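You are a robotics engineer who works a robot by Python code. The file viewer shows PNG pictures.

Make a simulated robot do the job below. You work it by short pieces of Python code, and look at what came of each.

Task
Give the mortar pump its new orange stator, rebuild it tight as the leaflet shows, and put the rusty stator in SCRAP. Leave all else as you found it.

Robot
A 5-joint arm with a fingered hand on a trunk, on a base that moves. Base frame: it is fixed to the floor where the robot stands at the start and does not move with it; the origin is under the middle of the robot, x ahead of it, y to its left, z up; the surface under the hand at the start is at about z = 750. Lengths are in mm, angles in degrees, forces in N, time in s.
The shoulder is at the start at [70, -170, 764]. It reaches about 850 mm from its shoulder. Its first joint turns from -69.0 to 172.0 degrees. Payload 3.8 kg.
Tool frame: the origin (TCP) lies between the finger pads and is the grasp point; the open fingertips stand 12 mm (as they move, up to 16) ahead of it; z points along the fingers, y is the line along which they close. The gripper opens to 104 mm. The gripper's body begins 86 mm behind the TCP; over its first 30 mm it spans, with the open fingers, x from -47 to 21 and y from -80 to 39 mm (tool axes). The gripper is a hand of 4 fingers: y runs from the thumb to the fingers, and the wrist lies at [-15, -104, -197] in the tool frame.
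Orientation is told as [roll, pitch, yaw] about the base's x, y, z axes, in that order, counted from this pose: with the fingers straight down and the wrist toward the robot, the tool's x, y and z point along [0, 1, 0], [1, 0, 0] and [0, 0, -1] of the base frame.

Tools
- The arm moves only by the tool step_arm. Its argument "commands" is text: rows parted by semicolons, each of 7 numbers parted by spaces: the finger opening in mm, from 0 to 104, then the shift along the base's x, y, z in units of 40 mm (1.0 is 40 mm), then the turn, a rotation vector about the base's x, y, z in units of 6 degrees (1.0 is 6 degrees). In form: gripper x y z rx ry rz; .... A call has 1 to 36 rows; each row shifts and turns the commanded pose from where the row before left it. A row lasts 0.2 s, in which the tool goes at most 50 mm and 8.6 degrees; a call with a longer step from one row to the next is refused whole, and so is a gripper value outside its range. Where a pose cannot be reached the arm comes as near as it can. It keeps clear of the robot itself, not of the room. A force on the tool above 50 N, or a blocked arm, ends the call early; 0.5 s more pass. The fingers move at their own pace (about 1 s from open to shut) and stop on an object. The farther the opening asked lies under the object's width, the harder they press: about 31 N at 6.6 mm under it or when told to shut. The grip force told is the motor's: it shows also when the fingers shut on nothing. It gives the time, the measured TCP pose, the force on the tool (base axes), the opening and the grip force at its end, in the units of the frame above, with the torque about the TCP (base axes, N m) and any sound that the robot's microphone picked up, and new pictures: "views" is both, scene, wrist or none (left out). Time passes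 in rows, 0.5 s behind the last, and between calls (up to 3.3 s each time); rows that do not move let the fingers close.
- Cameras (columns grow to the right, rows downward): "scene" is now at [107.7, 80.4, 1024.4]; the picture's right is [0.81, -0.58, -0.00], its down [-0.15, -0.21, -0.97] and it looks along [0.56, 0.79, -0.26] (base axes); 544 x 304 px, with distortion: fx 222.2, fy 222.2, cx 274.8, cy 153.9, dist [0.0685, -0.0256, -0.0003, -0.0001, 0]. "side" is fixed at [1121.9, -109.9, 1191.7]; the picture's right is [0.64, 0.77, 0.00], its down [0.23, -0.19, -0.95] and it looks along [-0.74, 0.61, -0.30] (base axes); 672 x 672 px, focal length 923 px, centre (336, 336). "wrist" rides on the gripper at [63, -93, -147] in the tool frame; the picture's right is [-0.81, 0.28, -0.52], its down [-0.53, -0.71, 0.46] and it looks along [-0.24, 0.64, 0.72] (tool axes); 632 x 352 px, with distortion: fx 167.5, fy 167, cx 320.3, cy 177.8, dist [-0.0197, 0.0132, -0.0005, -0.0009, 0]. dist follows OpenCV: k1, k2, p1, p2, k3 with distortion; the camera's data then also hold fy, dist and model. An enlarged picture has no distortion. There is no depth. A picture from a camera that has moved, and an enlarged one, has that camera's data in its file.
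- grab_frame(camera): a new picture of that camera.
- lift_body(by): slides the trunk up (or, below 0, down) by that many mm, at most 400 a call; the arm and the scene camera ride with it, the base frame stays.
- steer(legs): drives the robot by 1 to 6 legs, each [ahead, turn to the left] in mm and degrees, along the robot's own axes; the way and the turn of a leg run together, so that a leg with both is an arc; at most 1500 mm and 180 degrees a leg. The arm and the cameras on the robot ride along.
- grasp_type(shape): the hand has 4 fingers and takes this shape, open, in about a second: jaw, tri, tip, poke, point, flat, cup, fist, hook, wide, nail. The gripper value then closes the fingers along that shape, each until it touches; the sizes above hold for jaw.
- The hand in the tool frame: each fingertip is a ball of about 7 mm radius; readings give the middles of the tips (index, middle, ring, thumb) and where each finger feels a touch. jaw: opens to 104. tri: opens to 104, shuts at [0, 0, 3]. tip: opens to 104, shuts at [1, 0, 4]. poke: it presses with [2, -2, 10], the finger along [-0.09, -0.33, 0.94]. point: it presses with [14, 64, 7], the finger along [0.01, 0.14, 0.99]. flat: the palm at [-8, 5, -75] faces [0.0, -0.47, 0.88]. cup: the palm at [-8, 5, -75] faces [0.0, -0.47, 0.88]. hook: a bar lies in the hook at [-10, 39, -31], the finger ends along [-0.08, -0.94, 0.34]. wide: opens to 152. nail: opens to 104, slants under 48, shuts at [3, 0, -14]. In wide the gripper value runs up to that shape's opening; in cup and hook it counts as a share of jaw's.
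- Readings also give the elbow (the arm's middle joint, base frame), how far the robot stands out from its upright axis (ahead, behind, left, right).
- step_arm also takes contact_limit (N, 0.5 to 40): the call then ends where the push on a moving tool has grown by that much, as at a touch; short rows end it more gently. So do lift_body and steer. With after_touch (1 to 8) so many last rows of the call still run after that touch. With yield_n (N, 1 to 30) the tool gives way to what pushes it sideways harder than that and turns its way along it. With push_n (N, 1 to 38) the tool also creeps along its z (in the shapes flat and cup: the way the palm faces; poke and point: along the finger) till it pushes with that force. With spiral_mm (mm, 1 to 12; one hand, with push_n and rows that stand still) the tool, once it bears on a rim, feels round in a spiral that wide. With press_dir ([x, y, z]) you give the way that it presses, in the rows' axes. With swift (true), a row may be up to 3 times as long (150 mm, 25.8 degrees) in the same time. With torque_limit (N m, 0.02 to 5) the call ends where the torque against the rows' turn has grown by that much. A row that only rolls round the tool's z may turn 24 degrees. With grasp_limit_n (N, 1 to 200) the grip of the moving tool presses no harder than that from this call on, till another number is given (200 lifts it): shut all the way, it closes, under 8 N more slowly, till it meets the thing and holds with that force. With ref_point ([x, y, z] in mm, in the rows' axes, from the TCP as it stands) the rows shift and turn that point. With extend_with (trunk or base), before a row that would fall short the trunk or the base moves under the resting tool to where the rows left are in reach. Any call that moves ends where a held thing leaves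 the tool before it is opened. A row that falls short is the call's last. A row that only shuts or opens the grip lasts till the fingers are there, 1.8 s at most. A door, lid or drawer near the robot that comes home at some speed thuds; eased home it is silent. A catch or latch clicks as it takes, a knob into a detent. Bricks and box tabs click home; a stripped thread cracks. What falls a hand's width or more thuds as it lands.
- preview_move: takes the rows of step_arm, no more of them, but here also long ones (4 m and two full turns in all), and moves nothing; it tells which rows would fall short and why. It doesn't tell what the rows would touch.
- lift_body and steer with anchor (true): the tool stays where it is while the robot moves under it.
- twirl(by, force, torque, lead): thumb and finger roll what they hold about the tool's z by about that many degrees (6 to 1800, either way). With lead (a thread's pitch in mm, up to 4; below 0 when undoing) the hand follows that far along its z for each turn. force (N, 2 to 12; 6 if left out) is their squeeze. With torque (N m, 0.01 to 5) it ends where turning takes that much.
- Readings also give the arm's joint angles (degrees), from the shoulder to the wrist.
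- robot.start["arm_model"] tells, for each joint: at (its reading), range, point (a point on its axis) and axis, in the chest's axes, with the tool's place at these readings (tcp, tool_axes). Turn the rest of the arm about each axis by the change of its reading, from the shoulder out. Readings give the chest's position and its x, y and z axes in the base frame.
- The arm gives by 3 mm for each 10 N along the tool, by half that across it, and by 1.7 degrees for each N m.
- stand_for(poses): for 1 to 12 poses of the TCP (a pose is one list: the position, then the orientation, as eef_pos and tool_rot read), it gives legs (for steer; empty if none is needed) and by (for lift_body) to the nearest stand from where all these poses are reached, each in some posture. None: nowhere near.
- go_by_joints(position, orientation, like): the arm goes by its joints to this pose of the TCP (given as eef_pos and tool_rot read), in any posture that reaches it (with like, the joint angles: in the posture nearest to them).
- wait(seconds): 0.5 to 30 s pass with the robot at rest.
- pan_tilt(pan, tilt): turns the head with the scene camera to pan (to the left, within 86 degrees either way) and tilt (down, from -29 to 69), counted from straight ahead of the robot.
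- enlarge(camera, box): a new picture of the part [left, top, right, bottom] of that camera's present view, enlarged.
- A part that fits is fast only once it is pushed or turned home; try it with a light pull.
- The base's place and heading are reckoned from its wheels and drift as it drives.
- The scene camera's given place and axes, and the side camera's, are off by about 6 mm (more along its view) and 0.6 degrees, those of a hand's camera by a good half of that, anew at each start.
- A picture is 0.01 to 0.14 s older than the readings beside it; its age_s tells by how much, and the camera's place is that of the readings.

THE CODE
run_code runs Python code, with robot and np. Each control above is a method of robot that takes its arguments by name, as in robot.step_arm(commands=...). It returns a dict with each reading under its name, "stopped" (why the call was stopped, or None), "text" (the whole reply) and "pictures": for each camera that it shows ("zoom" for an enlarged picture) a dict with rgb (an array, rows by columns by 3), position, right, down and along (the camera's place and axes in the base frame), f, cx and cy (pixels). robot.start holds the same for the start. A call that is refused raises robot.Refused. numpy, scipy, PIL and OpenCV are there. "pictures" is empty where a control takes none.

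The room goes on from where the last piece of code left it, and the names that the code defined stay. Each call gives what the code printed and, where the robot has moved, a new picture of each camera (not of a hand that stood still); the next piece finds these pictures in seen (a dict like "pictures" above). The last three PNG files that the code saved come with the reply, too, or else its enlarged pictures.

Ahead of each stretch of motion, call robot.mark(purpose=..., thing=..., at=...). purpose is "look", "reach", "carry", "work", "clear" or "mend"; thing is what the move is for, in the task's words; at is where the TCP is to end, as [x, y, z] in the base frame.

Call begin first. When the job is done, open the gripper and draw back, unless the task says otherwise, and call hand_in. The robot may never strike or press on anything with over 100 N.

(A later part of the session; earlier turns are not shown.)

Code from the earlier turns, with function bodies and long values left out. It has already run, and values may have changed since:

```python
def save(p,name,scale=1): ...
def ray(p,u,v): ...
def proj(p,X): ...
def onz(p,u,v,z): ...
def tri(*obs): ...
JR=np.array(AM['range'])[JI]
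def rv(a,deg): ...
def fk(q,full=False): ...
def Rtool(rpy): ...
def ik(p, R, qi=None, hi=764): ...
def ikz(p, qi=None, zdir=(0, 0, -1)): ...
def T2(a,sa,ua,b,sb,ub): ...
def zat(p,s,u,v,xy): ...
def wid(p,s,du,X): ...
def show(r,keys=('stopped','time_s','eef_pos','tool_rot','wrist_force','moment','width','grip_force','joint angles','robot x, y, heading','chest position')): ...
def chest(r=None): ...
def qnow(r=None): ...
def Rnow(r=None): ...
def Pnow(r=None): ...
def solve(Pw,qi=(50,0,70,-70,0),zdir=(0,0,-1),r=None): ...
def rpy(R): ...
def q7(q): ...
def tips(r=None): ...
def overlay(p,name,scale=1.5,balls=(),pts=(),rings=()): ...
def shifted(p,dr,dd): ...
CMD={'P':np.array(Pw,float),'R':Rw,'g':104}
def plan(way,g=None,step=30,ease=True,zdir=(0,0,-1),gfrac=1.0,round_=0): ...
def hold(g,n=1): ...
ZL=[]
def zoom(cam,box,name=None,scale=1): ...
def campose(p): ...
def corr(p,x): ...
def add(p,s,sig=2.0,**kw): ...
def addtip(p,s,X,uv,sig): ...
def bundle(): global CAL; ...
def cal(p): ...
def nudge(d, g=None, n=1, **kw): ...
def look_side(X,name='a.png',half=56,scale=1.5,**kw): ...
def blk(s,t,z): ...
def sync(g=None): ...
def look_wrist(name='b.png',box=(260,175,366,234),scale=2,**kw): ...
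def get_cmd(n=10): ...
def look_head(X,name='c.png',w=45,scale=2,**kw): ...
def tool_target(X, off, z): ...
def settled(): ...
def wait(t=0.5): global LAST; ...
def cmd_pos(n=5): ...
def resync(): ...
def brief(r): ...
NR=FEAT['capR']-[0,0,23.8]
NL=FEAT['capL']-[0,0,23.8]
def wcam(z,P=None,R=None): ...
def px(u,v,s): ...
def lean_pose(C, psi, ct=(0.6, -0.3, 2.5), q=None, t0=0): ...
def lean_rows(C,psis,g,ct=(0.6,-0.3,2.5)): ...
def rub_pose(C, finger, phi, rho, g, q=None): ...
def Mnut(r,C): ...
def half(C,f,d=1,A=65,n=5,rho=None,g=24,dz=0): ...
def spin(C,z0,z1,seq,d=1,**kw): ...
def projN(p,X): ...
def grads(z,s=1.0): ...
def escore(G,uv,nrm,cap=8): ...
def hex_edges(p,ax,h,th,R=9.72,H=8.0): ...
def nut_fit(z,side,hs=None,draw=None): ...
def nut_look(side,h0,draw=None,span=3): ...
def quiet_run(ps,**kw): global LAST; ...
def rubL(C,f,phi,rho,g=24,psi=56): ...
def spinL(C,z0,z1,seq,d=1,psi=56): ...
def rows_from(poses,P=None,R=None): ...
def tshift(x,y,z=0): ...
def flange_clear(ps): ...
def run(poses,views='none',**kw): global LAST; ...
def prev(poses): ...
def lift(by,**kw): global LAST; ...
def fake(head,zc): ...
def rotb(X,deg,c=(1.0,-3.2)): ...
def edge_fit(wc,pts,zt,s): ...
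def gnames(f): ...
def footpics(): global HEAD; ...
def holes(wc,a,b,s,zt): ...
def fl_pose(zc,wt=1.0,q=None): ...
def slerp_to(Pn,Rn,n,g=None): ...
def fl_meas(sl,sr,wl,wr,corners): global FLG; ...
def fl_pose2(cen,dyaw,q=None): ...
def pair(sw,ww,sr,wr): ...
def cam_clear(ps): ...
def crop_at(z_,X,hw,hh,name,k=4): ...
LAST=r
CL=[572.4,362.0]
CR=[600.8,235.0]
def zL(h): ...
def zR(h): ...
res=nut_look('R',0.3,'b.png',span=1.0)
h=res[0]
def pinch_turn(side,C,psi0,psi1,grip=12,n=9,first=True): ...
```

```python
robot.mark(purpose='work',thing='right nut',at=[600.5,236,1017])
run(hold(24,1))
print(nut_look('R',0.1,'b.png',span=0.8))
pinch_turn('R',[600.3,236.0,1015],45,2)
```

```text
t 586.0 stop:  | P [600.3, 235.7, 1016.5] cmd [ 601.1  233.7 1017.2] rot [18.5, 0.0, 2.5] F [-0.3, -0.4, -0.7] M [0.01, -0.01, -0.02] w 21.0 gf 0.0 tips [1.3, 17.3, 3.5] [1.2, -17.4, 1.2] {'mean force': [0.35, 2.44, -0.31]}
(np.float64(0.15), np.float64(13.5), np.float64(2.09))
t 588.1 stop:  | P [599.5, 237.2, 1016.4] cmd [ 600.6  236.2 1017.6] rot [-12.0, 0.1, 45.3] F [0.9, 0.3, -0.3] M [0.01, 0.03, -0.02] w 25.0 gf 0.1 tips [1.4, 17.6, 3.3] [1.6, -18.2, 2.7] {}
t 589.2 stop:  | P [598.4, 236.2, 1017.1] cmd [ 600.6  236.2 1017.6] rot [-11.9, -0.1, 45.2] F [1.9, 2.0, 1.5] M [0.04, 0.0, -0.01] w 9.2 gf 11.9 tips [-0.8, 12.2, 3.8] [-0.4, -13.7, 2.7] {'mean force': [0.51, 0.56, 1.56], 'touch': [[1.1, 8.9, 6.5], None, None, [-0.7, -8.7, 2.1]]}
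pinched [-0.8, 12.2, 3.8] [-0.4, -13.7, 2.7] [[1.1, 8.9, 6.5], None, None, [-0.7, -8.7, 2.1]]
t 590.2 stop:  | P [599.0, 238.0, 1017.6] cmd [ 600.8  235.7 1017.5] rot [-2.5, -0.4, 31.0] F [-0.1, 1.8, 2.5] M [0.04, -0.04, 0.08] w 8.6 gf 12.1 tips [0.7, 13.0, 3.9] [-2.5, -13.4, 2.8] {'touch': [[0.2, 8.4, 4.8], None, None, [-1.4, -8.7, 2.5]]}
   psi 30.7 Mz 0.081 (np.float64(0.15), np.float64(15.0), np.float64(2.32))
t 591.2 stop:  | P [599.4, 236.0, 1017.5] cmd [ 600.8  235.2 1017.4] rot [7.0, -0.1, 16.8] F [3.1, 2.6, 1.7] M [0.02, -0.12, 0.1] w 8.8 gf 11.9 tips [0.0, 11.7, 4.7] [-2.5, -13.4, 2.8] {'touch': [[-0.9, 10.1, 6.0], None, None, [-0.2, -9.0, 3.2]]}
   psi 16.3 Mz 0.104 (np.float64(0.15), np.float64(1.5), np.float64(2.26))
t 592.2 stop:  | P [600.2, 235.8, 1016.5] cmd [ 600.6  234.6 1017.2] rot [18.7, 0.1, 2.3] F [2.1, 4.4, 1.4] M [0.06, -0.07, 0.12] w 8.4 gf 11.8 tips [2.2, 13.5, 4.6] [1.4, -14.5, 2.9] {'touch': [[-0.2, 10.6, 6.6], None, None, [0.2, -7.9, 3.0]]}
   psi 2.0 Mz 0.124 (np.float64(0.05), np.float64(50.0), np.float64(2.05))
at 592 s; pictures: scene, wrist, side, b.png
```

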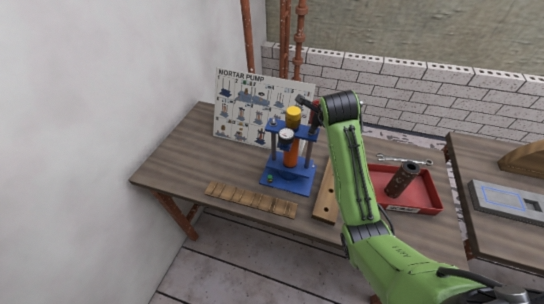

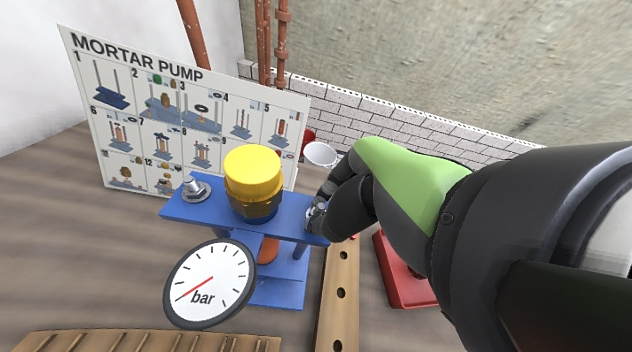

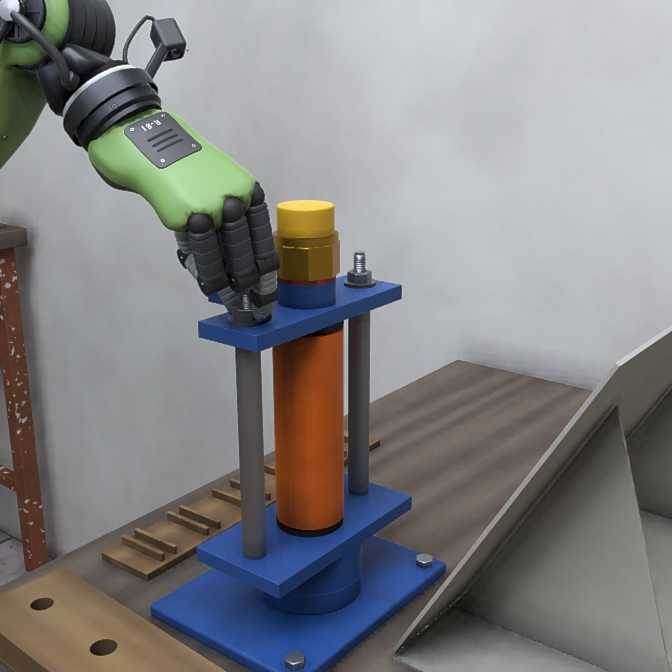

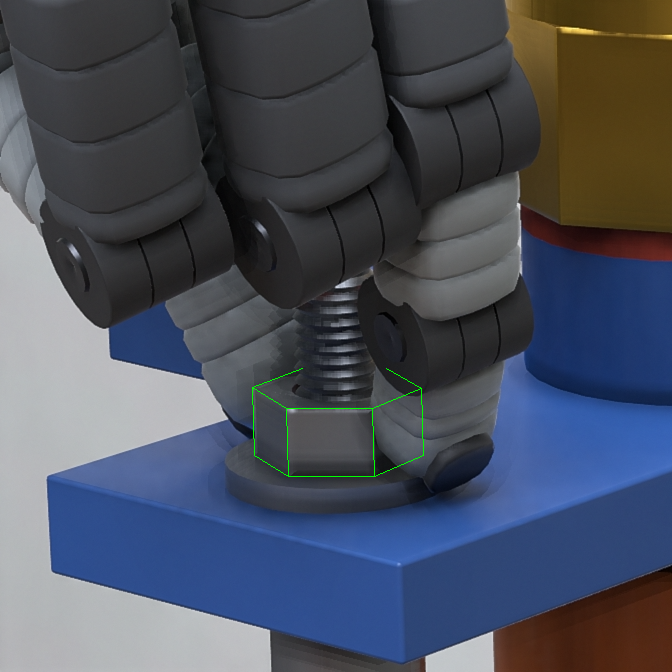

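```python
from PIL import Image
r=robot.enlarge(camera='scene',box=[208,62,322,150]); Image.fromarray(r['pictures']['zoom']['rgb']).save('leaf1.png')
r=robot.enlarge(camera='wrist',box=[60,25,320,215]); Image.fromarray(r['pictures']['zoom']['rgb']).save('leaf2.png')
import os; print(sorted(os.listdir('.')))
```

```text
['.link', '.mark', '.new', '.shown', 'a.png', 'b.png', 'c.png', 'leaf1.png', 'leaf2.png', 'now.json', 'pics', 'printed.txt']
at 592 s; pictures: leaf1.png, leaf2.png
```

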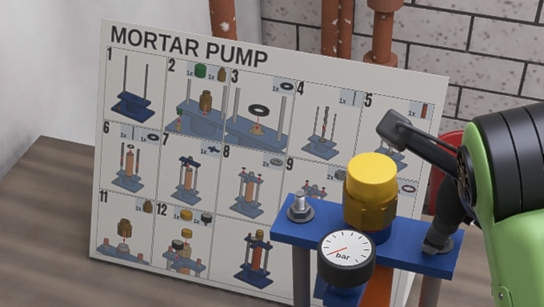

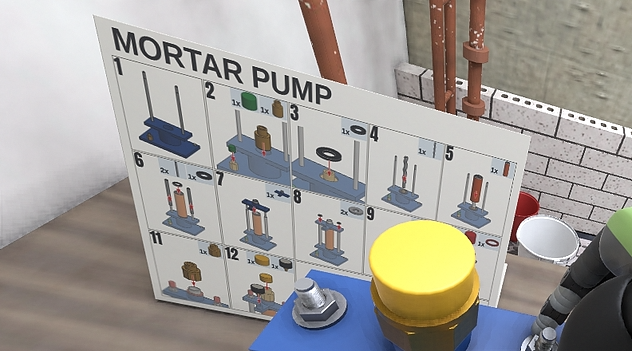

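```python
r=robot.enlarge(camera='scene',box=[224,94,282,124]); Image.fromarray(r['pictures']['zoom']['rgb']).save('leaf1.png')
r=robot.enlarge(camera='wrist',box=[108,105,228,172]); Image.fromarray(r['pictures']['zoom']['rgb']).save('leaf2.png')
r=robot.enlarge(camera='scene',box=[224,117,282,148]); Image.fromarray(r['pictures']['zoom']['rgb']).save('leaf3.png')
print(len(ZL), type(ZL[0]), ZL[0].keys() if isinstance(ZL[0],dict) else None)
```

```text
287 <class 'dict'> dict_keys(['position', 'right', 'down', 'along', 'f', 'cx', 'cy', 'age_s', 'rgb', 'cam', 'read'])
at 592 s; pictures: leaf1.png, leaf2.png, leaf3.png
```

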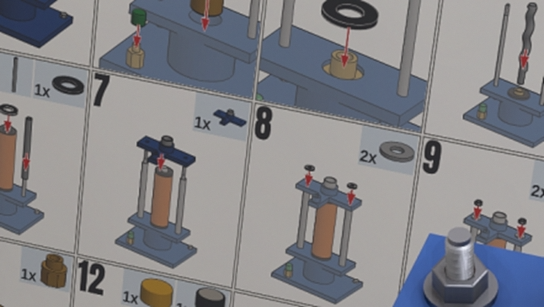

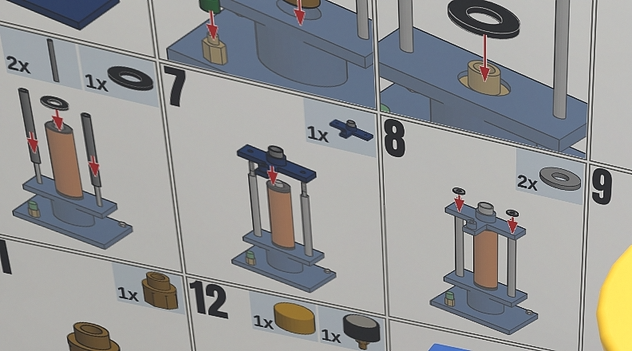

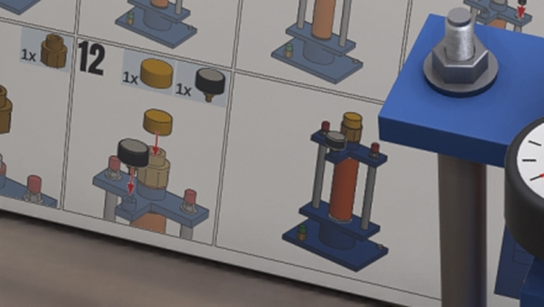

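```python
C=np.array([600.3,236.0,1015])
q=qnow();t=0
for psi in (2,-5,-10,-15,-20):
    P_,R_,t,q,e=lean_pose(C,psi,q=q,t0=t); print(psi,P_.round(1),np.round(rpy(R_),1),round(t,1),q.round(1),round(e,2))
print(JR)
for psi in (40,47,60,70,85,90,95):
    P_,R_,t,q,e=lean_pose([572.4,362,1015],psi); print('L',psi,P_.round(1),np.round(rpy(R_),1),round(t,1),q.round(1),round(e,2))
```

```text
2 [ 600.6  234.6 1017.2] [18.7  0.   2. ] 18.7 [ 27.5  11.8 108.1 -96.4  45.5] 0.0
-5 [ 600.5  234.3 1017. ] [26.6  0.  -5. ] 26.6 [ 23.9  12.6 111.1 -92.3  56.4] 0.0
-10 [ 600.3  234.1 1016.7] [ 34.6   0.  -10. ] 34.6 [ 19.8  13.4 113.7 -86.4  65.8] 0.0
-15 [ 600.   233.7 1016.2] [ 49.9   0.  -15. ] 49.9 [ 11.5  15.4 116.4 -70.5  80.8] 0.0
-20 [ 599.8  233.6 1015.9] [ 56.1   0.  -20. ] 56.1 [  8.7  17.3 116.5 -64.5  88.8] 17.71
[[ -66.  170.]
 [ -23.  147.]
 [   2.  144.]
 [-115.  115.]
 [-172.  172.]]
L 40 [ 573.2  361.6 1017.4] [ 5.3  0.  40. ] 5.3 [ 41.3  -2.5  85.9 -90.    5.7] 0.0
L 47 [ 573.1  361.8 1017.5] [ 0.6  0.  47. ] 0.6 [ 42.   -3.   85.1 -90.1  -2.6] 0.0
L 60 [ 572.8  362.1 1017.6] [-8.1  0.  60. ] -8.1 [ 41.9  -4.   85.2 -89.5 -18.2] 0.0
L 70 [ 572.4  362.3 1017.6] [-15.5   0.   70. ] -15.5 [ 40.6  -4.8  87.  -88.2 -30.5] 0.0
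L 85 [ 571.7  362.4 1017.5] [-29.8   0.   85. ] -29.8 [ 35.6  -6.4  92.9 -82.8 -50.7] 0.0
L 90 [ 571.4  362.3 1017.4] [-36.5   0.   90. ] -36.5 [ 32.6  -7.   95.9 -78.9 -58.6] 0.0
L 95 [ 571.   362.2 1017.2] [-45.8   0.   95. ] -45.8 [ 28.   -8.   99.5 -71.8 -68.2] 0.0
at 592 s; pictures: none, as the robot has not moved
```

```python
r=run(lean_rows(C,[-2,-5.5,-8,-10],0),grasp_limit_n=14)
print('Mz',round(Mnut(r,C),3),nut_look('R',0.1,'b.png',span=0.8), r.get('sound'))
```

```text
t 593.4 stop:  | P [602.6, 239.1, 1014.9] cmd [ 600.3  234.1 1016.7] rot [34.5, -0.3, -9.9] F [9.4, 14.4, 1.5] M [-0.14, -0.05, 0.01] w 7.4 gf 13.6 tips [1.5, 9.0, 4.4] [9.0, -0.5, -0.8] {'touch': [[-0.3, 4.8, 2.0], None, None, [7.5, -4.2, -11.3]]}
Mz 0.028 (np.float64(0.15), np.float64(52.0), np.float64(2.29)) None
at 593 s; pictures: scene, wrist, side, b.png
```

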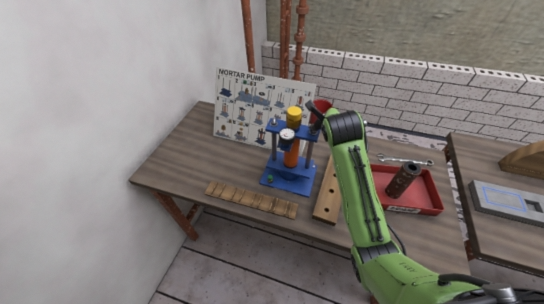

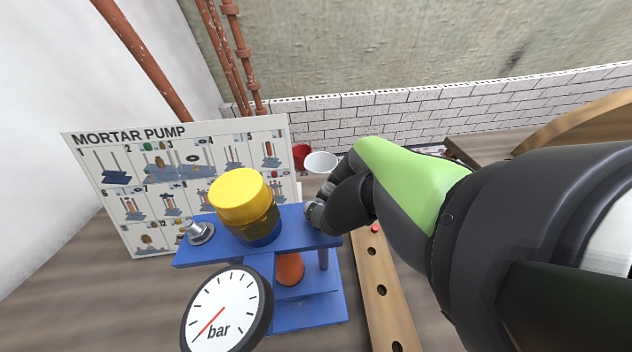

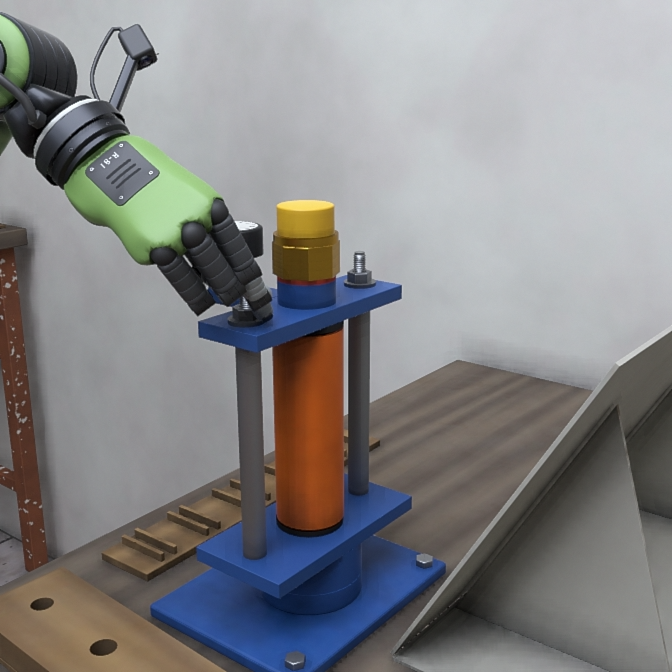

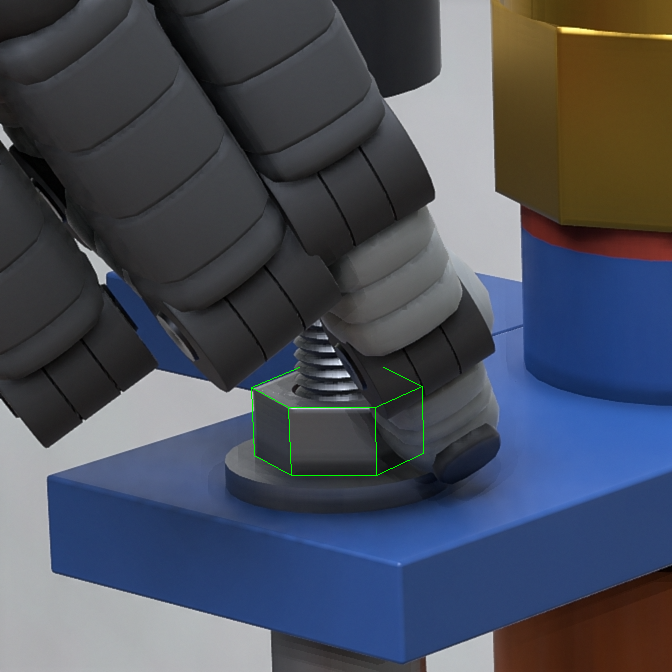

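```python
robot.mark(purpose='clear',thing='right nut',at=[601,236,1030])
P_,R_=CMD['P']+[1.5,4,0.5],CMD['R']
run([(P_,R_,32)])
if abs(np.array(LAST['wrist_force'])).max()<4:
    Cs_=np.array([[601,238.5,1016],[601,238,1017.5],[601,237,1020],[600.8,236.5,1022],[600.6,236,1024],[600.6,236,1025],[600.6,236,1026]])
    run(lean_rows(Cs_,[-7,-3,2,8,14,21,27.5],32))
print(nut_look('R',0.1,'b.png',span=0.8))
```

```text
t 594.1 stop:  | P [599.5, 237.2, 1015.5] cmd [ 601.8  238.1 1017.2] rot [34.4, 0.3, -9.7] F [1.2, 2.8, 0.0] M [0.0, 0.0, 0.0] w 11.8 gf 0.0 tips [1.3, 13.8, 3.4] [10.0, -3.8, -1.3] {'touch': [[-1.2, 8.7, 2.8], None, None, [6.2, -3.7, -4.7]]}
t 596.4 stop:  | P [598.3, 235.2, 1027.6] cmd [ 601.1  235.6 1028.5] rot [-0.7, -0.1, 27.7] F [-0.8, 0.0, -0.2] M [-0.01, 0.0, 0.01] w 31.6 gf 0.0 tips [-0.6, 22.4, 4.0] [0.3, -24.2, 2.7] {}
(np.float64(0.05), np.float64(52.0), np.float64(2.75))
at 596 s; pictures: scene, wrist, side, b.png
```

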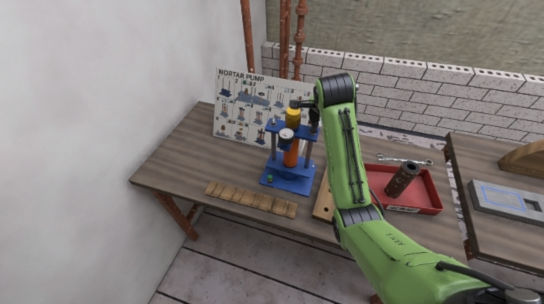

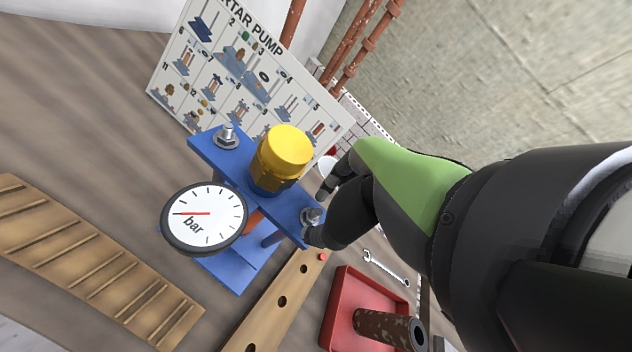

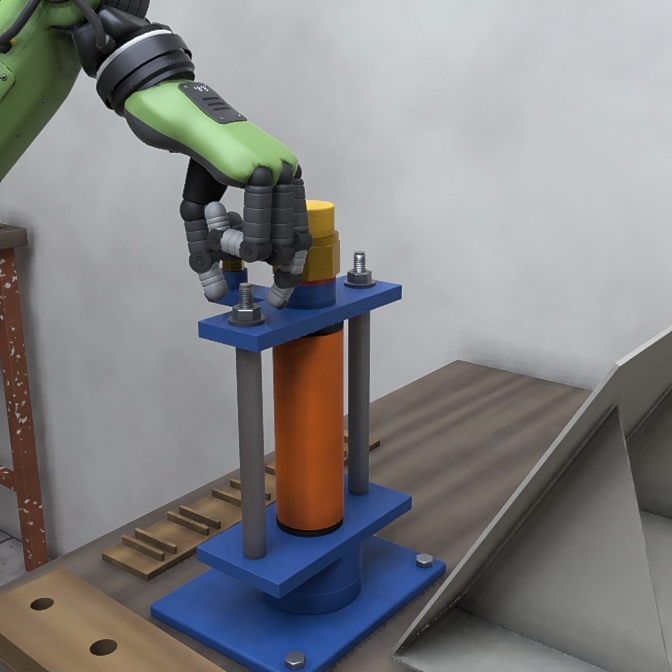

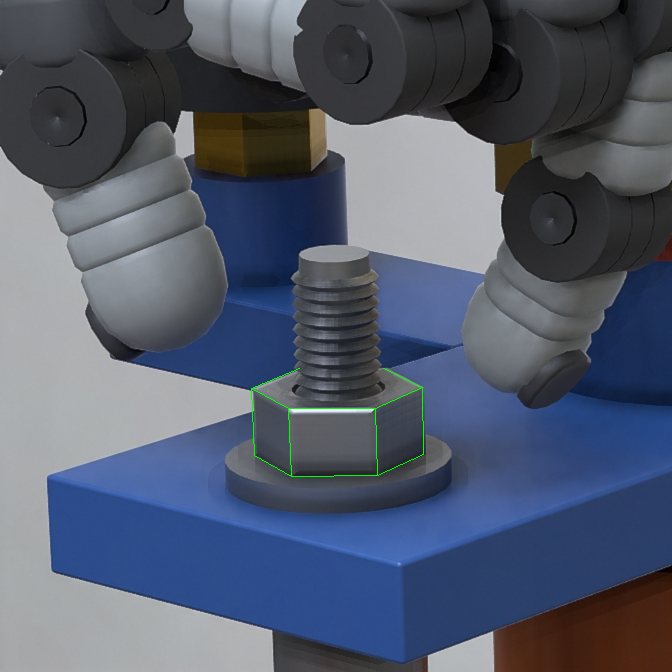

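```python
cnt=0
for i,z_ in enumerate(ZL[:70]):
    if z_['cam']!='side' or z_['f']<3000: continue
    out=[]
    for side,N in (('R',NR),('L',NL)):
        try:
            u=projN(z_,np.array(N)+[0,0,0])
        except Exception as e_:
            print('err',e_); break
        u=np.ravel(u)
        if 90<u[0]<580 and 90<u[1]<580:
            out.append((side,nut_fit(z_,side,np.arange(-1,3.1,.2))))
    if out: print(i,round(z_['f']),z_['read'].get('time_s') if isinstance(z_['read'],dict) else None,out)
```

```text
1 5539 30.3 [('R', (np.float64(0.05), np.float64(13.0), np.float64(2.68)))]
6 5539 33.3 [('R', (np.float64(0.1), np.float64(13.0), np.float64(2.68)))]
7 5539 35.0 [('R', (np.float64(0.05), np.float64(13.0), np.float64(2.67)))]
9 5539 36.0 [('R', (np.float64(0.15), np.float64(13.0), np.float64(2.7)))]
12 5539 47.5 [('L', (np.float64(-0.1), np.float64(13.0), np.float64(2.73)))]
15 5539 49.0 [('L', (np.float64(-0.3), np.float64(12.5), np.float64(2.71)))]
18 5539 52.9 [('L', (np.float64(-0.05), np.float64(13.0), np.float64(2.75)))]
22 5539 65.6 [('R', (np.float64(0.05), np.float64(13.0), np.float64(2.62)))]
24 5539 66.3 [('R', (np.float64(0.05), np.float64(13.0), np.float64(2.6)))]
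25 5539 69.2 [('R', (np.float64(0.05), np.float64(11.5), np.float64(2.09)))]
26 5539 76.1 [('R', (np.float64(0.05), np.float64(19.0), np.float64(2.6)))]
28 5539 79.1 [('R', (np.float64(0.1), np.float64(18.0), np.float64(2.07)))]
29 5539 80.5 [('R', (np.float64(0.1), np.float64(25.0), np.float64(2.15)))]
30 5539 82.7 [('R', (np.float64(0.35), np.float64(53.5), np.float64(2.21)))]
31 5539 85.3 [('R', (np.float64(0.2), np.float64(53.0), np.float64(2.03)))]
32 5539 87.1 [('R', (np.float64(0.25), np.float64(54.5), np.float64(2.53)))]
33 5539 88.0 [('R', (np.float64(0.25), np.float64(54.0), np.float64(2.65)))]
34 5539 89.1 [('R', (np.float64(0.3), np.float64(54.0), np.float64(2.63)))]
35 5539 90.9 [('R', (np.float64(0.25), np.float64(55.0), np.float64(2.61)))]
36 5539 91.8 [('R', (np.float64(0.25), np.float64(55.0), np.float64(2.35)))]
37 5539 98.0 [('R', (np.float64(0.3), np.float64(5.0), np.float64(2.29)))]
38 5539 105.9 [('R', (np.float64(0.55), np.float64(2.5), np.float64(2.05)))]
39 5539 107.9 [('R', (np.float64(0.45), np.float64(1.5), np.float64(1.98)))]
40 5539 109.7 [('R', (np.float64(0.3), np.float64(22.5), np.float64(2.37)))]
41 5539 110.4 [('R', (np.float64(0.5), np.float64(40.0), np.float64(2.33)))]
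42 5539 118.2 [('R', (np.float64(2.4), np.float64(34.0), np.float64(2.58)))]
43 5539 120.3 [('R', (np.float64(2.75), np.float64(11.5), np.float64(2.46)))]
44 5539 122.5 [('R', (np.float64(3.2), np.float64(41.0), np.float64(2.61)))]
45 5539 124.8 [('R', (np.float64(2.95), np.float64(40.0), np.float64(1.83)))]
46 5539 127.0 [('R', (np.float64(1.25), np.float64(38.0), np.float64(1.81)))]
47 5539 133.9 [('R', (np.float64(2.9), np.float64(37.5), np.float64(1.59)))]
48 5539 140.8 [('R', (np.float64(3.0), np.float64(11.5), np.float64(1.53)))]
49 5539 147.9 [('R', (np.float64(3.0), np.float64(14.0), np.float64(1.58)))]
50 5539 150.9 [('R', (np.float64(1.35), np.float64(56.5), np.float64(1.79)))]
51 5539 152.9 [('R', (np.float64(-1.0), np.float64(25.5), np.float64(1.66)))]
55 5539 164.3 [('L', (np.float64(-0.2), np.float64(13.0), np.float64(2.76)))]
57 5539 169.4 [('L', (np.float64(-0.1), np.float64(51.0), np.float64(2.35)))]
58 5539 175.2 [('L', (np.float64(0.45), np.float64(6.0), np.float64(2.8)))]
59 5539 178.7 [('L', (np.float64(1.25), np.float64(10.5), np.float64(2.77)))]
60 5539 185.2 [('L', (np.float64(2.75), np.float64(7.0), np.float64(2.78)))]
61 5539 191.7 [('L', (np.float64(0.7), np.float64(9.0), np.float64(1.98)))]
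62 5539 198.2 [('L', (np.float64(2.45), np.float64(16.5), np.float64(1.92)))]
63 5539 201.7 [('L', (np.float64(2.45), np.float64(51.0), np.float64(1.77)))]
64 5539 205.1 [('L', (np.float64(1.2), np.float64(49.0), np.float64(1.92)))]
65 5539 206.3 [('L', (np.float64(-0.95), np.float64(17.5), np.float64(1.79)))]
69 4431 218.2 [('R', (np.float64(-0.95), np.float64(28.0), np.float64(1.7)))]
at 596 s; pictures: none, as the robot has not moved
```

```python
robot.mark(purpose='reach',thing='left nut',at=[572,362.4,1017.5])
ps=plan([[601,236,1095],[588,298,1102],[572.6,362,1095],[572.6,362,1058]],g=26,step=36,round_=14)
Cl=np.array([572.4,362,1015.3])
zs_=[1046,1038,1031,1026,1022,1019,1017]
ps2=lean_rows(np.array([[Cl[0],Cl[1],z_] for z_ in zs_]),[53,60,66,72,77,81.5,85],26)
print(len(ps),[p_[0].round(0).tolist() for p_ in ps])
if prev(ps+ps2):
    run(ps+ps2)
    print(nut_look('L',-0.2,'b.png',span=0.8))
```

```text
9 [[601.0, 236.0, 1039.0], [601.0, 236.0, 1056.0], [601.0, 236.0, 1084.0], [595.0, 265.0, 1098.0], [586.0, 304.0, 1101.0], [578.0, 340.0, 1097.0], [573.0, 362.0, 1086.0], [573.0, 362.0, 1068.0], [573.0, 362.0, 1058.0]]
every row is in reach
t 600.0 stop:  | P [570.4, 362.5, 1018.2] cmd [ 571.7  362.4 1019.5] rot [-30.0, 0.0, 85.2] F [-0.6, -0.2, 0.4] M [0.0, -0.01, 0.0] w 25.5 gf 0.1 tips [0.1, 19.9, 4.5] [0.1, -21.4, 2.4] {}
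(np.float64(-0.15), np.float64(59.0), np.float64(2.59))
at 600 s; pictures: scene, wrist, side, b.png
```

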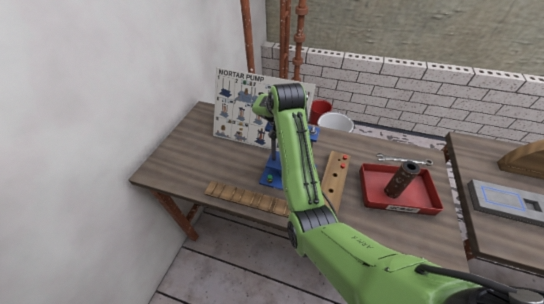

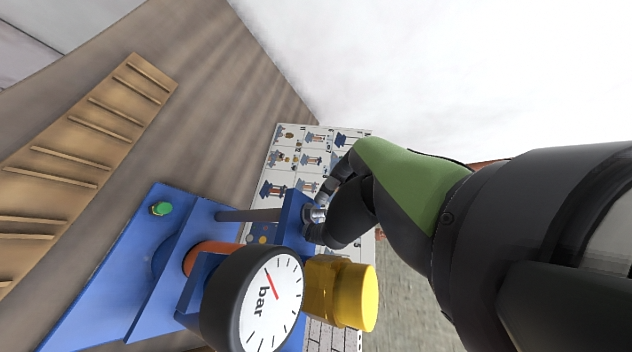

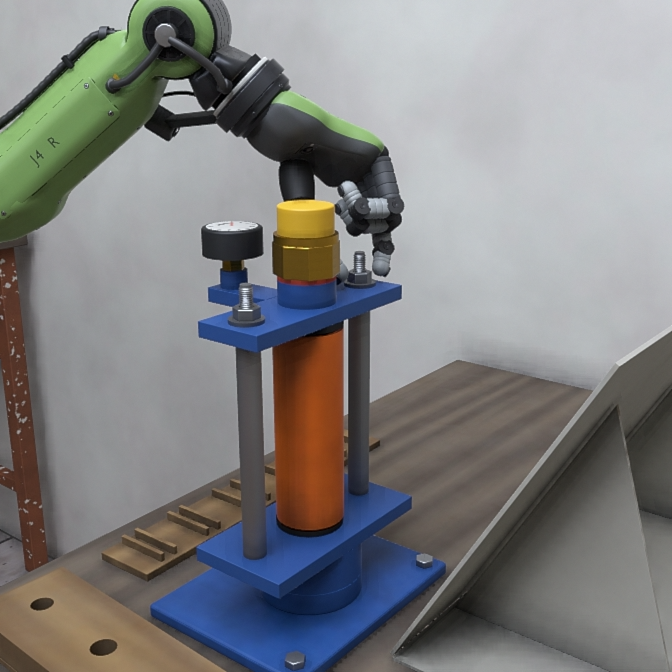

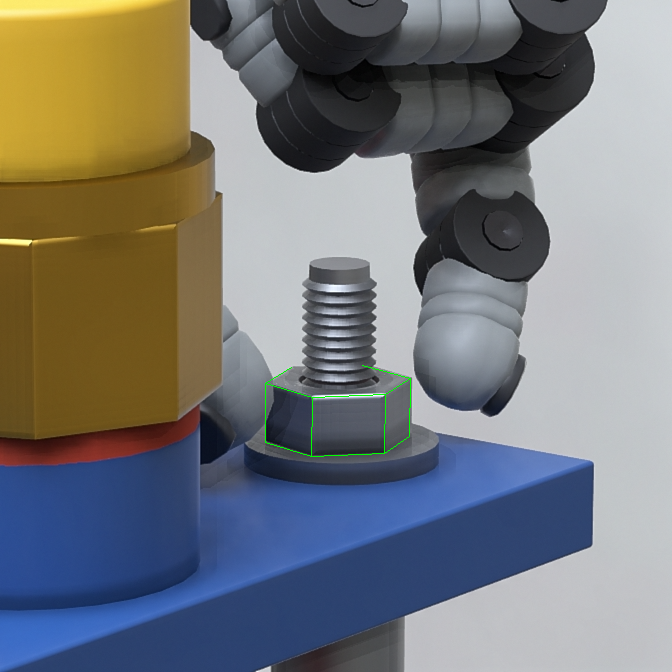

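```python
robot.mark(purpose='work',thing='left nut',at=[573,361.8,1017])
Cl=np.array([572.4,362,1014.8])
run(lean_rows(Cl,[85],20),grasp_limit_n=12)
pinch_turn('L',Cl,85,47,first=False)
```

```text
t 600.7 stop:  | P [570.3, 362.4, 1017.0] cmd [ 571.7  362.4 1017.3] rot [-30.0, -0.1, 85.2] F [0.7, -0.4, 0.2] M [-0.01, 0.0, 0.01] w 22.9 gf 8.6 tips [1.5, 14.3, 3.5] [0.1, -16.7, 1.7] {'touch': [[1.3, 8.0, 3.4], None, None, [0.7, -8.6, 1.3]]}
t 601.4 stop:  | P [570.3, 362.3, 1016.8] cmd [ 571.7  362.4 1017.3] rot [-30.0, -0.1, 85.2] F [0.0, -0.9, 0.4] M [0.01, 0.0, 0.01] w 20.0 gf 12.1 tips [0.9, 11.7, 1.8] [0.1, -14.7, 1.5] {'mean force': [0.1, -0.89, 0.39], 'touch': [[0.9, 8.3, 3.6], None, None, [0.7, -9.2, 2.3]]}
pinched [0.9, 11.7, 1.8] [0.1, -14.7, 1.5] [[0.9, 8.3, 3.6], None, None, [0.7, -9.2, 2.3]]
t 602.4 stop:  | P [570.9, 362.3, 1017.0] cmd [ 572.3  362.3 1017.4] rot [-17.5, 0.0, 72.6] F [-2.7, -1.5, -1.0] M [-0.01, 0.03, 0.06] w 19.0 gf 11.6 tips [0.9, 11.7, 1.8] [-1.8, -14.9, 1.8] {'touch': [[0.1, 8.2, 3.0], None, None, [0.3, -9.9, 1.9]]}
   psi 72.3 Mz 0.061 (np.float64(-0.15), np.float64(57.0), np.float64(2.1))
t 603.4 stop:  | P [571.4, 362.3, 1016.8] cmd [ 572.8  362.1 1017.4] rot [-7.8, -0.2, 59.8] F [-1.5, -2.3, 0.2] M [0.02, 0.0, 0.05] w 18.0 gf 11.8 tips [1.0, 11.7, 2.9] [-1.6, -14.7, 2.0] {'touch': [[-0.2, 7.6, 2.7], None, None, [0.4, -10.0, 1.7]]}
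   psi 59.7 Mz 0.049 (np.float64(0.05), np.float64(44.5), np.float64(2.19))
t 604.3 stop:  | P [571.2, 361.9, 1017.1] cmd [ 573.1  361.8 1017.3] rot [0.7, -0.3, 47.5] F [1.0, 0.6, -0.2] M [0.0, -0.01, 0.09] w 18.1 gf 12.0 tips [1.0, 11.7, 2.9] [-1.8, -14.6, 2.0] {'touch': [[-1.0, 8.1, 3.5], None, None, [-0.2, -9.7, 2.8]]}
   psi 47.0 Mz 0.091 (np.float64(-0.1), np.float64(34.5), np.float64(2.48))
at 604 s; pictures: scene, wrist, side, b.png
```

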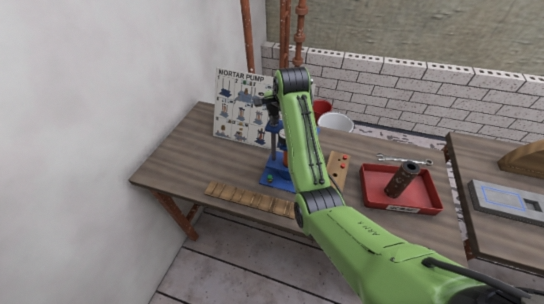

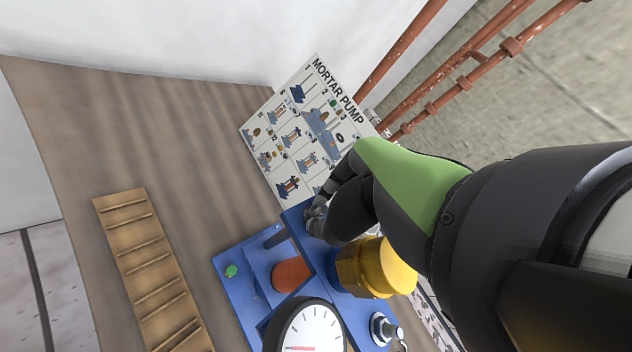

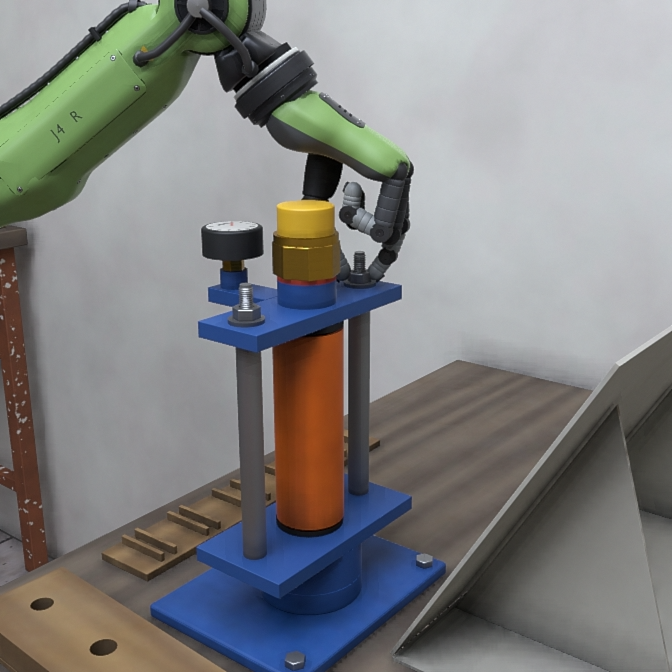

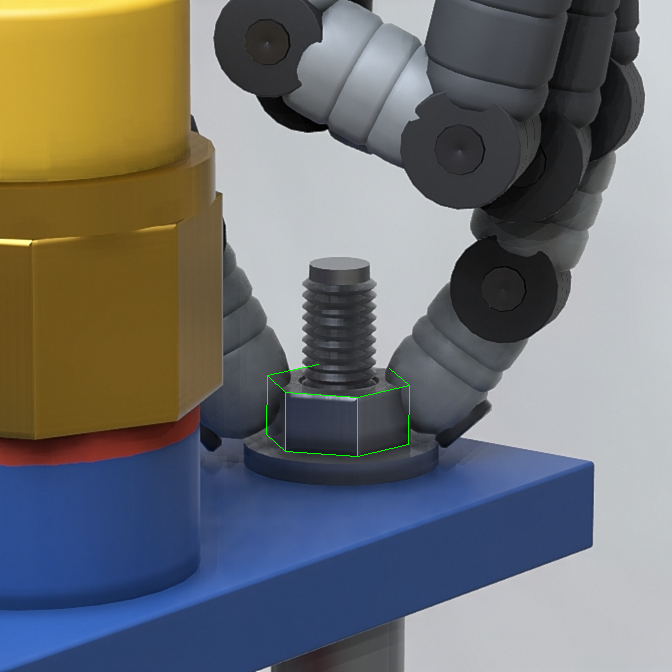

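```python
run(hold(25,1))
pinch_turn('L',Cl,85,47,grip=13)
```

```text
t 605.6 stop:  | P [570.6, 362.6, 1016.9] cmd [ 573.1  361.8 1017.3] rot [0.6, -0.2, 47.4] F [0.2, -0.2, 0.1] M [-0.01, -0.01, 0.0] w 22.6 gf 0.0 tips [0.4, 19.0, 4.7] [-1.6, -20.3, 3.5] {'mean force': [0.22, -0.05, 0.01]}
t 607.7 stop:  | P [570.2, 362.0, 1016.4] cmd [ 571.7  362.4 1017.3] rot [-29.9, -0.3, 85.1] F [-0.3, 0.5, 1.0] M [0.0, 0.0, 0.0] w 24.7 gf 0.1 tips [0.4, 19.0, 4.7] [0.5, -19.9, 2.7] {'touch': [[3.1, 21.1, 12.7], None, None, [2.4, -22.8, 11.8]]}
t 608.4 stop:  | P [570.3, 362.1, 1017.2] cmd [ 571.7  362.4 1017.3] rot [-29.9, -0.2, 85.1] F [0.3, -1.7, 0.5] M [0.04, 0.0, -0.01] w 20.5 gf 12.8 tips [0.0, 15.3, 3.3] [-0.4, -16.7, 2.5] {'mean force': [-0.05, -0.74, 0.3], 'touch': [[2.3, 9.3, 1.9], None, None, [-0.9, -10.9, 4.1]]}
pinched [0.0, 15.3, 3.3] [-0.4, -16.7, 2.5] [[2.3, 9.3, 1.9], None, None, [-0.9, -10.9, 4.1]]
t 609.5 stop:  | P [569.3, 363.4, 1014.9] cmd [ 572.3  362.3 1017.4] rot [-17.5, -0.1, 72.6] F [-0.5, -0.9, -0.8] M [0.02, 0.0, -0.03] w 18.5 gf 13.6 tips [2.0, 11.8, 3.1] [-0.9, -15.5, 2.2] {'touch': [[2.2, 8.1, 2.4], None, None, [-1.7, -9.7, 2.6]]}
   psi 72.3 Mz -0.03 (np.float64(-0.05), np.float64(35.0), np.float64(2.16))
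t 610.6 stop:  | P [569.5, 363.5, 1015.1] cmd [ 572.8  362.1 1017.4] rot [-7.8, 0.0, 60.0] F [-0.5, -2.8, 0.1] M [0.0, 0.0, 0.07] w 17.4 gf 12.4 tips [1.9, 11.4, 2.2] [-1.7, -14.8, 2.1] {'touch': [[1.1, 8.1, 3.0], None, None, [-2.4, -9.9, 2.6]]}
   psi 59.7 Mz 0.069 (np.float64(-0.1), np.float64(33.5), np.float64(2.17))
t 611.6 stop:  | P [569.0, 363.3, 1015.2] cmd [ 573.1  361.8 1017.3] rot [0.8, -0.2, 47.2] F [-0.1, -0.3, -0.2] M [-0.02, 0.01, 0.1] w 17.1 gf 12.8 tips [1.8, 12.6, 3.1] [-0.3, -14.1, 1.6] {'touch': [[0.1, 7.5, 3.0], None, None, [-0.7, -9.3, 1.8]]}
   psi 47.0 Mz 0.1 (np.float64(-0.1), np.float64(24.0), np.float64(2.42))
at 612 s; pictures: scene, wrist, side, b.png
```

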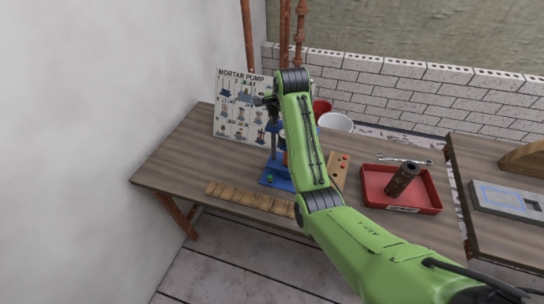

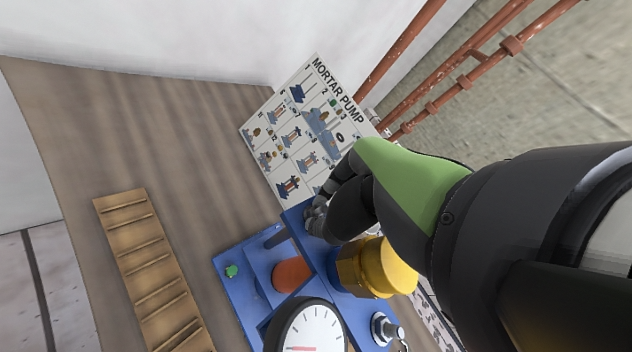

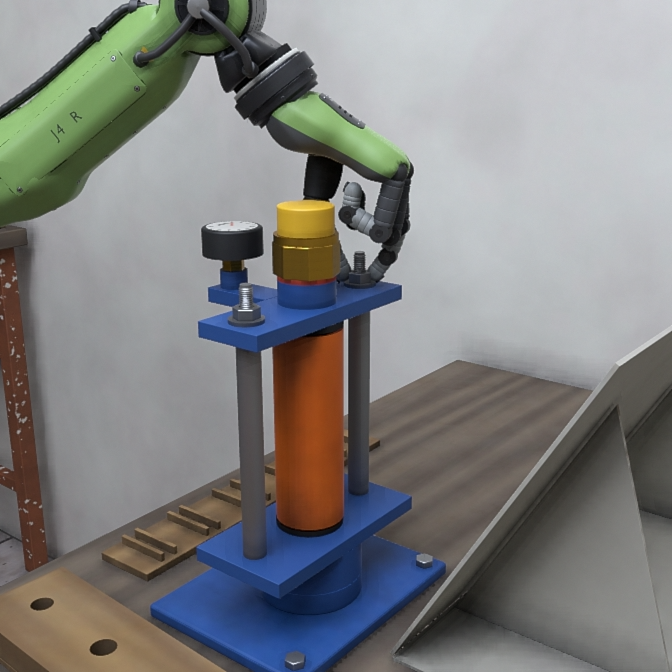

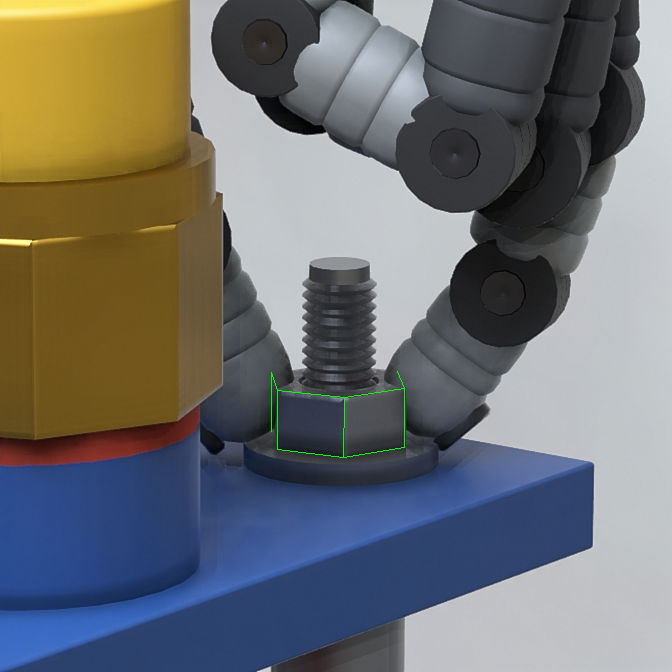

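```python
r=run(lean_rows(Cl,[44,41,38],0))
print('Mz',round(Mnut(r,Cl),3),nut_look('L',-0.2,'b.png',span=0.8))
```

```text
t 612.5 stop:  | P [569.0, 362.9, 1015.2] cmd [ 573.2  361.5 1017.2] rot [6.7, -0.2, 38.4] F [1.2, -0.2, 0.3] M [0.03, -0.08, 0.09] w 17.0 gf 12.8 tips [1.0, 13.4, 3.6] [-0.3, -14.1, 1.6] {'touch': [[-1.7, 9.0, 3.7], None, None, [-0.3, -8.6, 2.4]]}
Mz 0.09 (np.float64(-0.15), np.float64(17.5), np.float64(2.57))
at 612 s; pictures: scene, wrist, side, b.png
```

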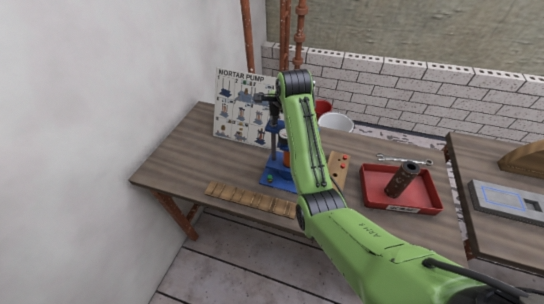

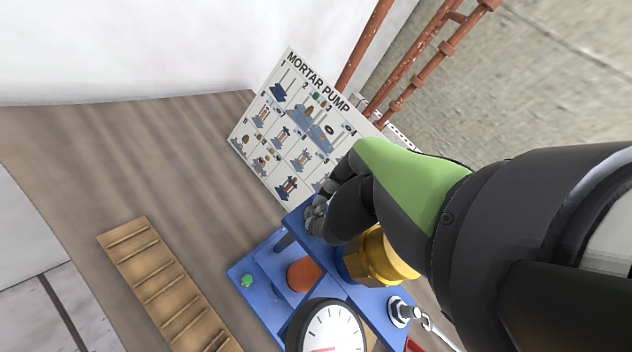

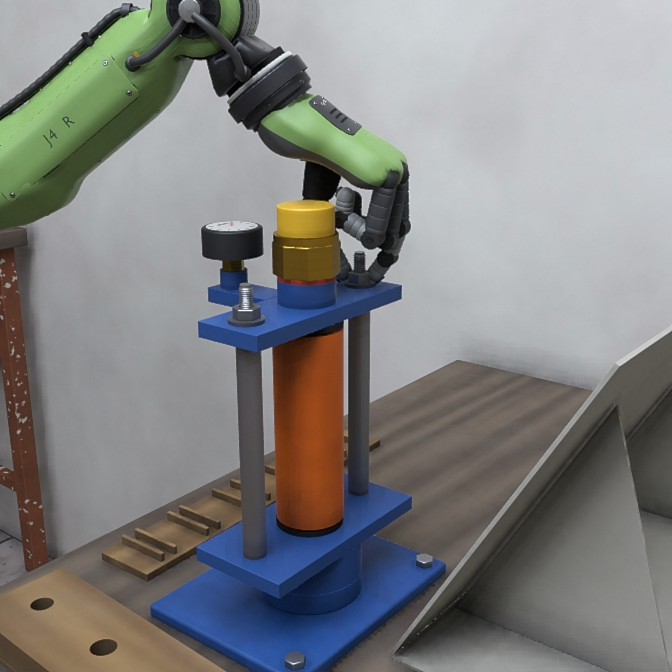

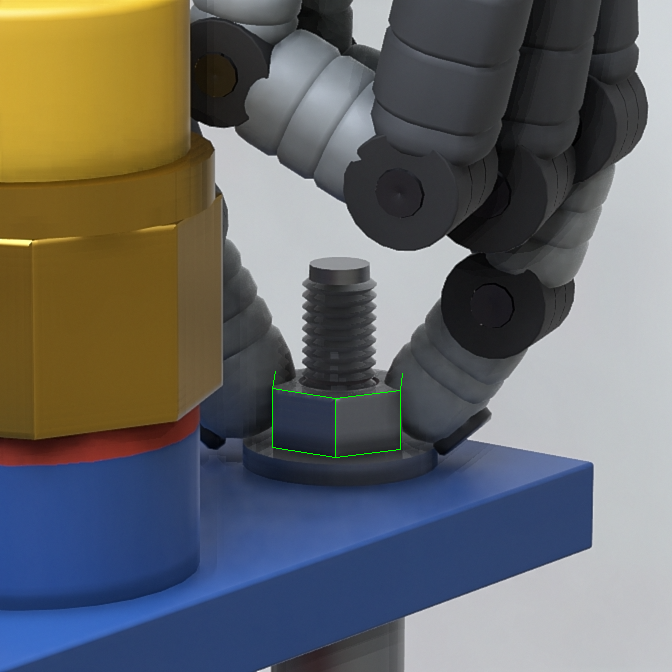

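```python
Cl=np.array([572.6,361.8,1015.8])
run(lean_rows(Cl,[40],25))
pinch_turn('L',Cl,87,49,grip=13)
```

```text
t 613.1 stop:  | P [570.5, 362.1, 1016.9] cmd [ 573.4  361.4 1018.2] rot [5.4, 0.0, 40.3] F [1.0, 0.5, -1.0] M [0.0, -0.02, -0.01] w 20.1 gf 0.0 tips [1.3, 15.1, 3.3] [-2.0, -15.7, 2.4] {'touch': [[0.1, 8.5, 2.7], None, None, None]}
t 615.7 stop:  | P [570.3, 363.0, 1016.7] cmd [ 571.8  362.1 1018.2] rot [-32.5, -0.2, 87.2] F [-0.6, -0.4, -0.7] M [-0.01, -0.01, -0.01] w 21.4 gf 0.0 tips [0.0, 19.8, 3.9] [0.2, -19.9, 2.8] {}
t 617.0 stop:  | P [570.5, 363.1, 1016.2] cmd [ 571.8  362.1 1018.2] rot [-32.5, -0.2, 87.3] F [0.5, -1.1, 0.6] M [-0.01, 0.0, 0.02] w 13.8 gf 6.1 tips [0.9, 13.1, 4.1] [-0.6, -15.4, 2.9] {'mean force': [0.13, -0.07, 0.16], 'touch': [[-0.1, 8.2, 5.0], None, None, [2.0, -11.9, 2.4]]}
t 617.7 stop:  | P [570.5, 363.3, 1016.6] cmd [ 571.8  362.1 1018.2] rot [-32.5, -0.2, 87.4] F [0.8, -2.0, 0.2] M [0.01, 0.0, 0.04] w 12.6 gf 5.8 tips [0.9, 13.1, 4.1] [-0.6, -15.4, 2.9] {'mean force': [0.56, -0.91, 0.11], 'touch': [[0.8, 8.2, 5.0], None, None, [1.8, -10.6, 1.6]]}
pinched [0.9, 13.1, 4.1] [-0.6, -15.4, 2.9] [[0.8, 8.2, 5.0], None, None, [1.8, -10.6, 1.6]]
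t 618.8 stop:  | P [570.6, 362.8, 1017.1] cmd [ 572.4  362.2 1018.4] rot [-19.1, -0.2, 74.4] F [2.5, -0.8, 0.3] M [0.0, -0.01, 0.02] w 12.4 gf 13.1 tips [1.2, 12.2, 4.4] [-1.3, -16.6, 3.0] {'touch': [[2.2, 8.1, 4.3], None, None, [1.4, -11.5, 2.6]]}
   psi 74.3 Mz 0.019 (np.float64(-0.1), np.float64(16.5), np.float64(2.42))
t 619.9 stop:  | P [572.7, 363.1, 1018.3] cmd [ 572.9  362.  1018.4] rot [-9.3, -0.1, 61.7] F [4.0, -1.7, 1.0] M [-0.03, -0.06, 0.04] w 11.8 gf 13.5 tips [1.2, 12.2, 4.4] [-1.9, -16.0, 3.7] {'touch': [[1.5, 8.8, 4.2], None, None, [-1.1, -11.6, 4.3]]}
   psi 61.7 Mz 0.039 (np.float64(-0.0), np.float64(16.5), np.float64(2.34))
t 620.9 stop:  | P [570.9, 362.9, 1016.8] cmd [ 573.2  361.6 1018.3] rot [-0.6, -0.4, 49.1] F [0.7, -1.9, -0.3] M [-0.01, -0.05, 0.11] w 11.8 gf 12.9 tips [1.2, 12.2, 4.4] [2.0, -15.2, 3.1] {'touch': [[1.5, 7.3, 4.3], None, None, [1.0, -9.9, 2.5]]}
   psi 49.0 Mz 0.109 (np.float64(-0.15), np.float64(15.5), np.float64(2.52))
at 621 s; pictures: scene, wrist, side, b.png
```

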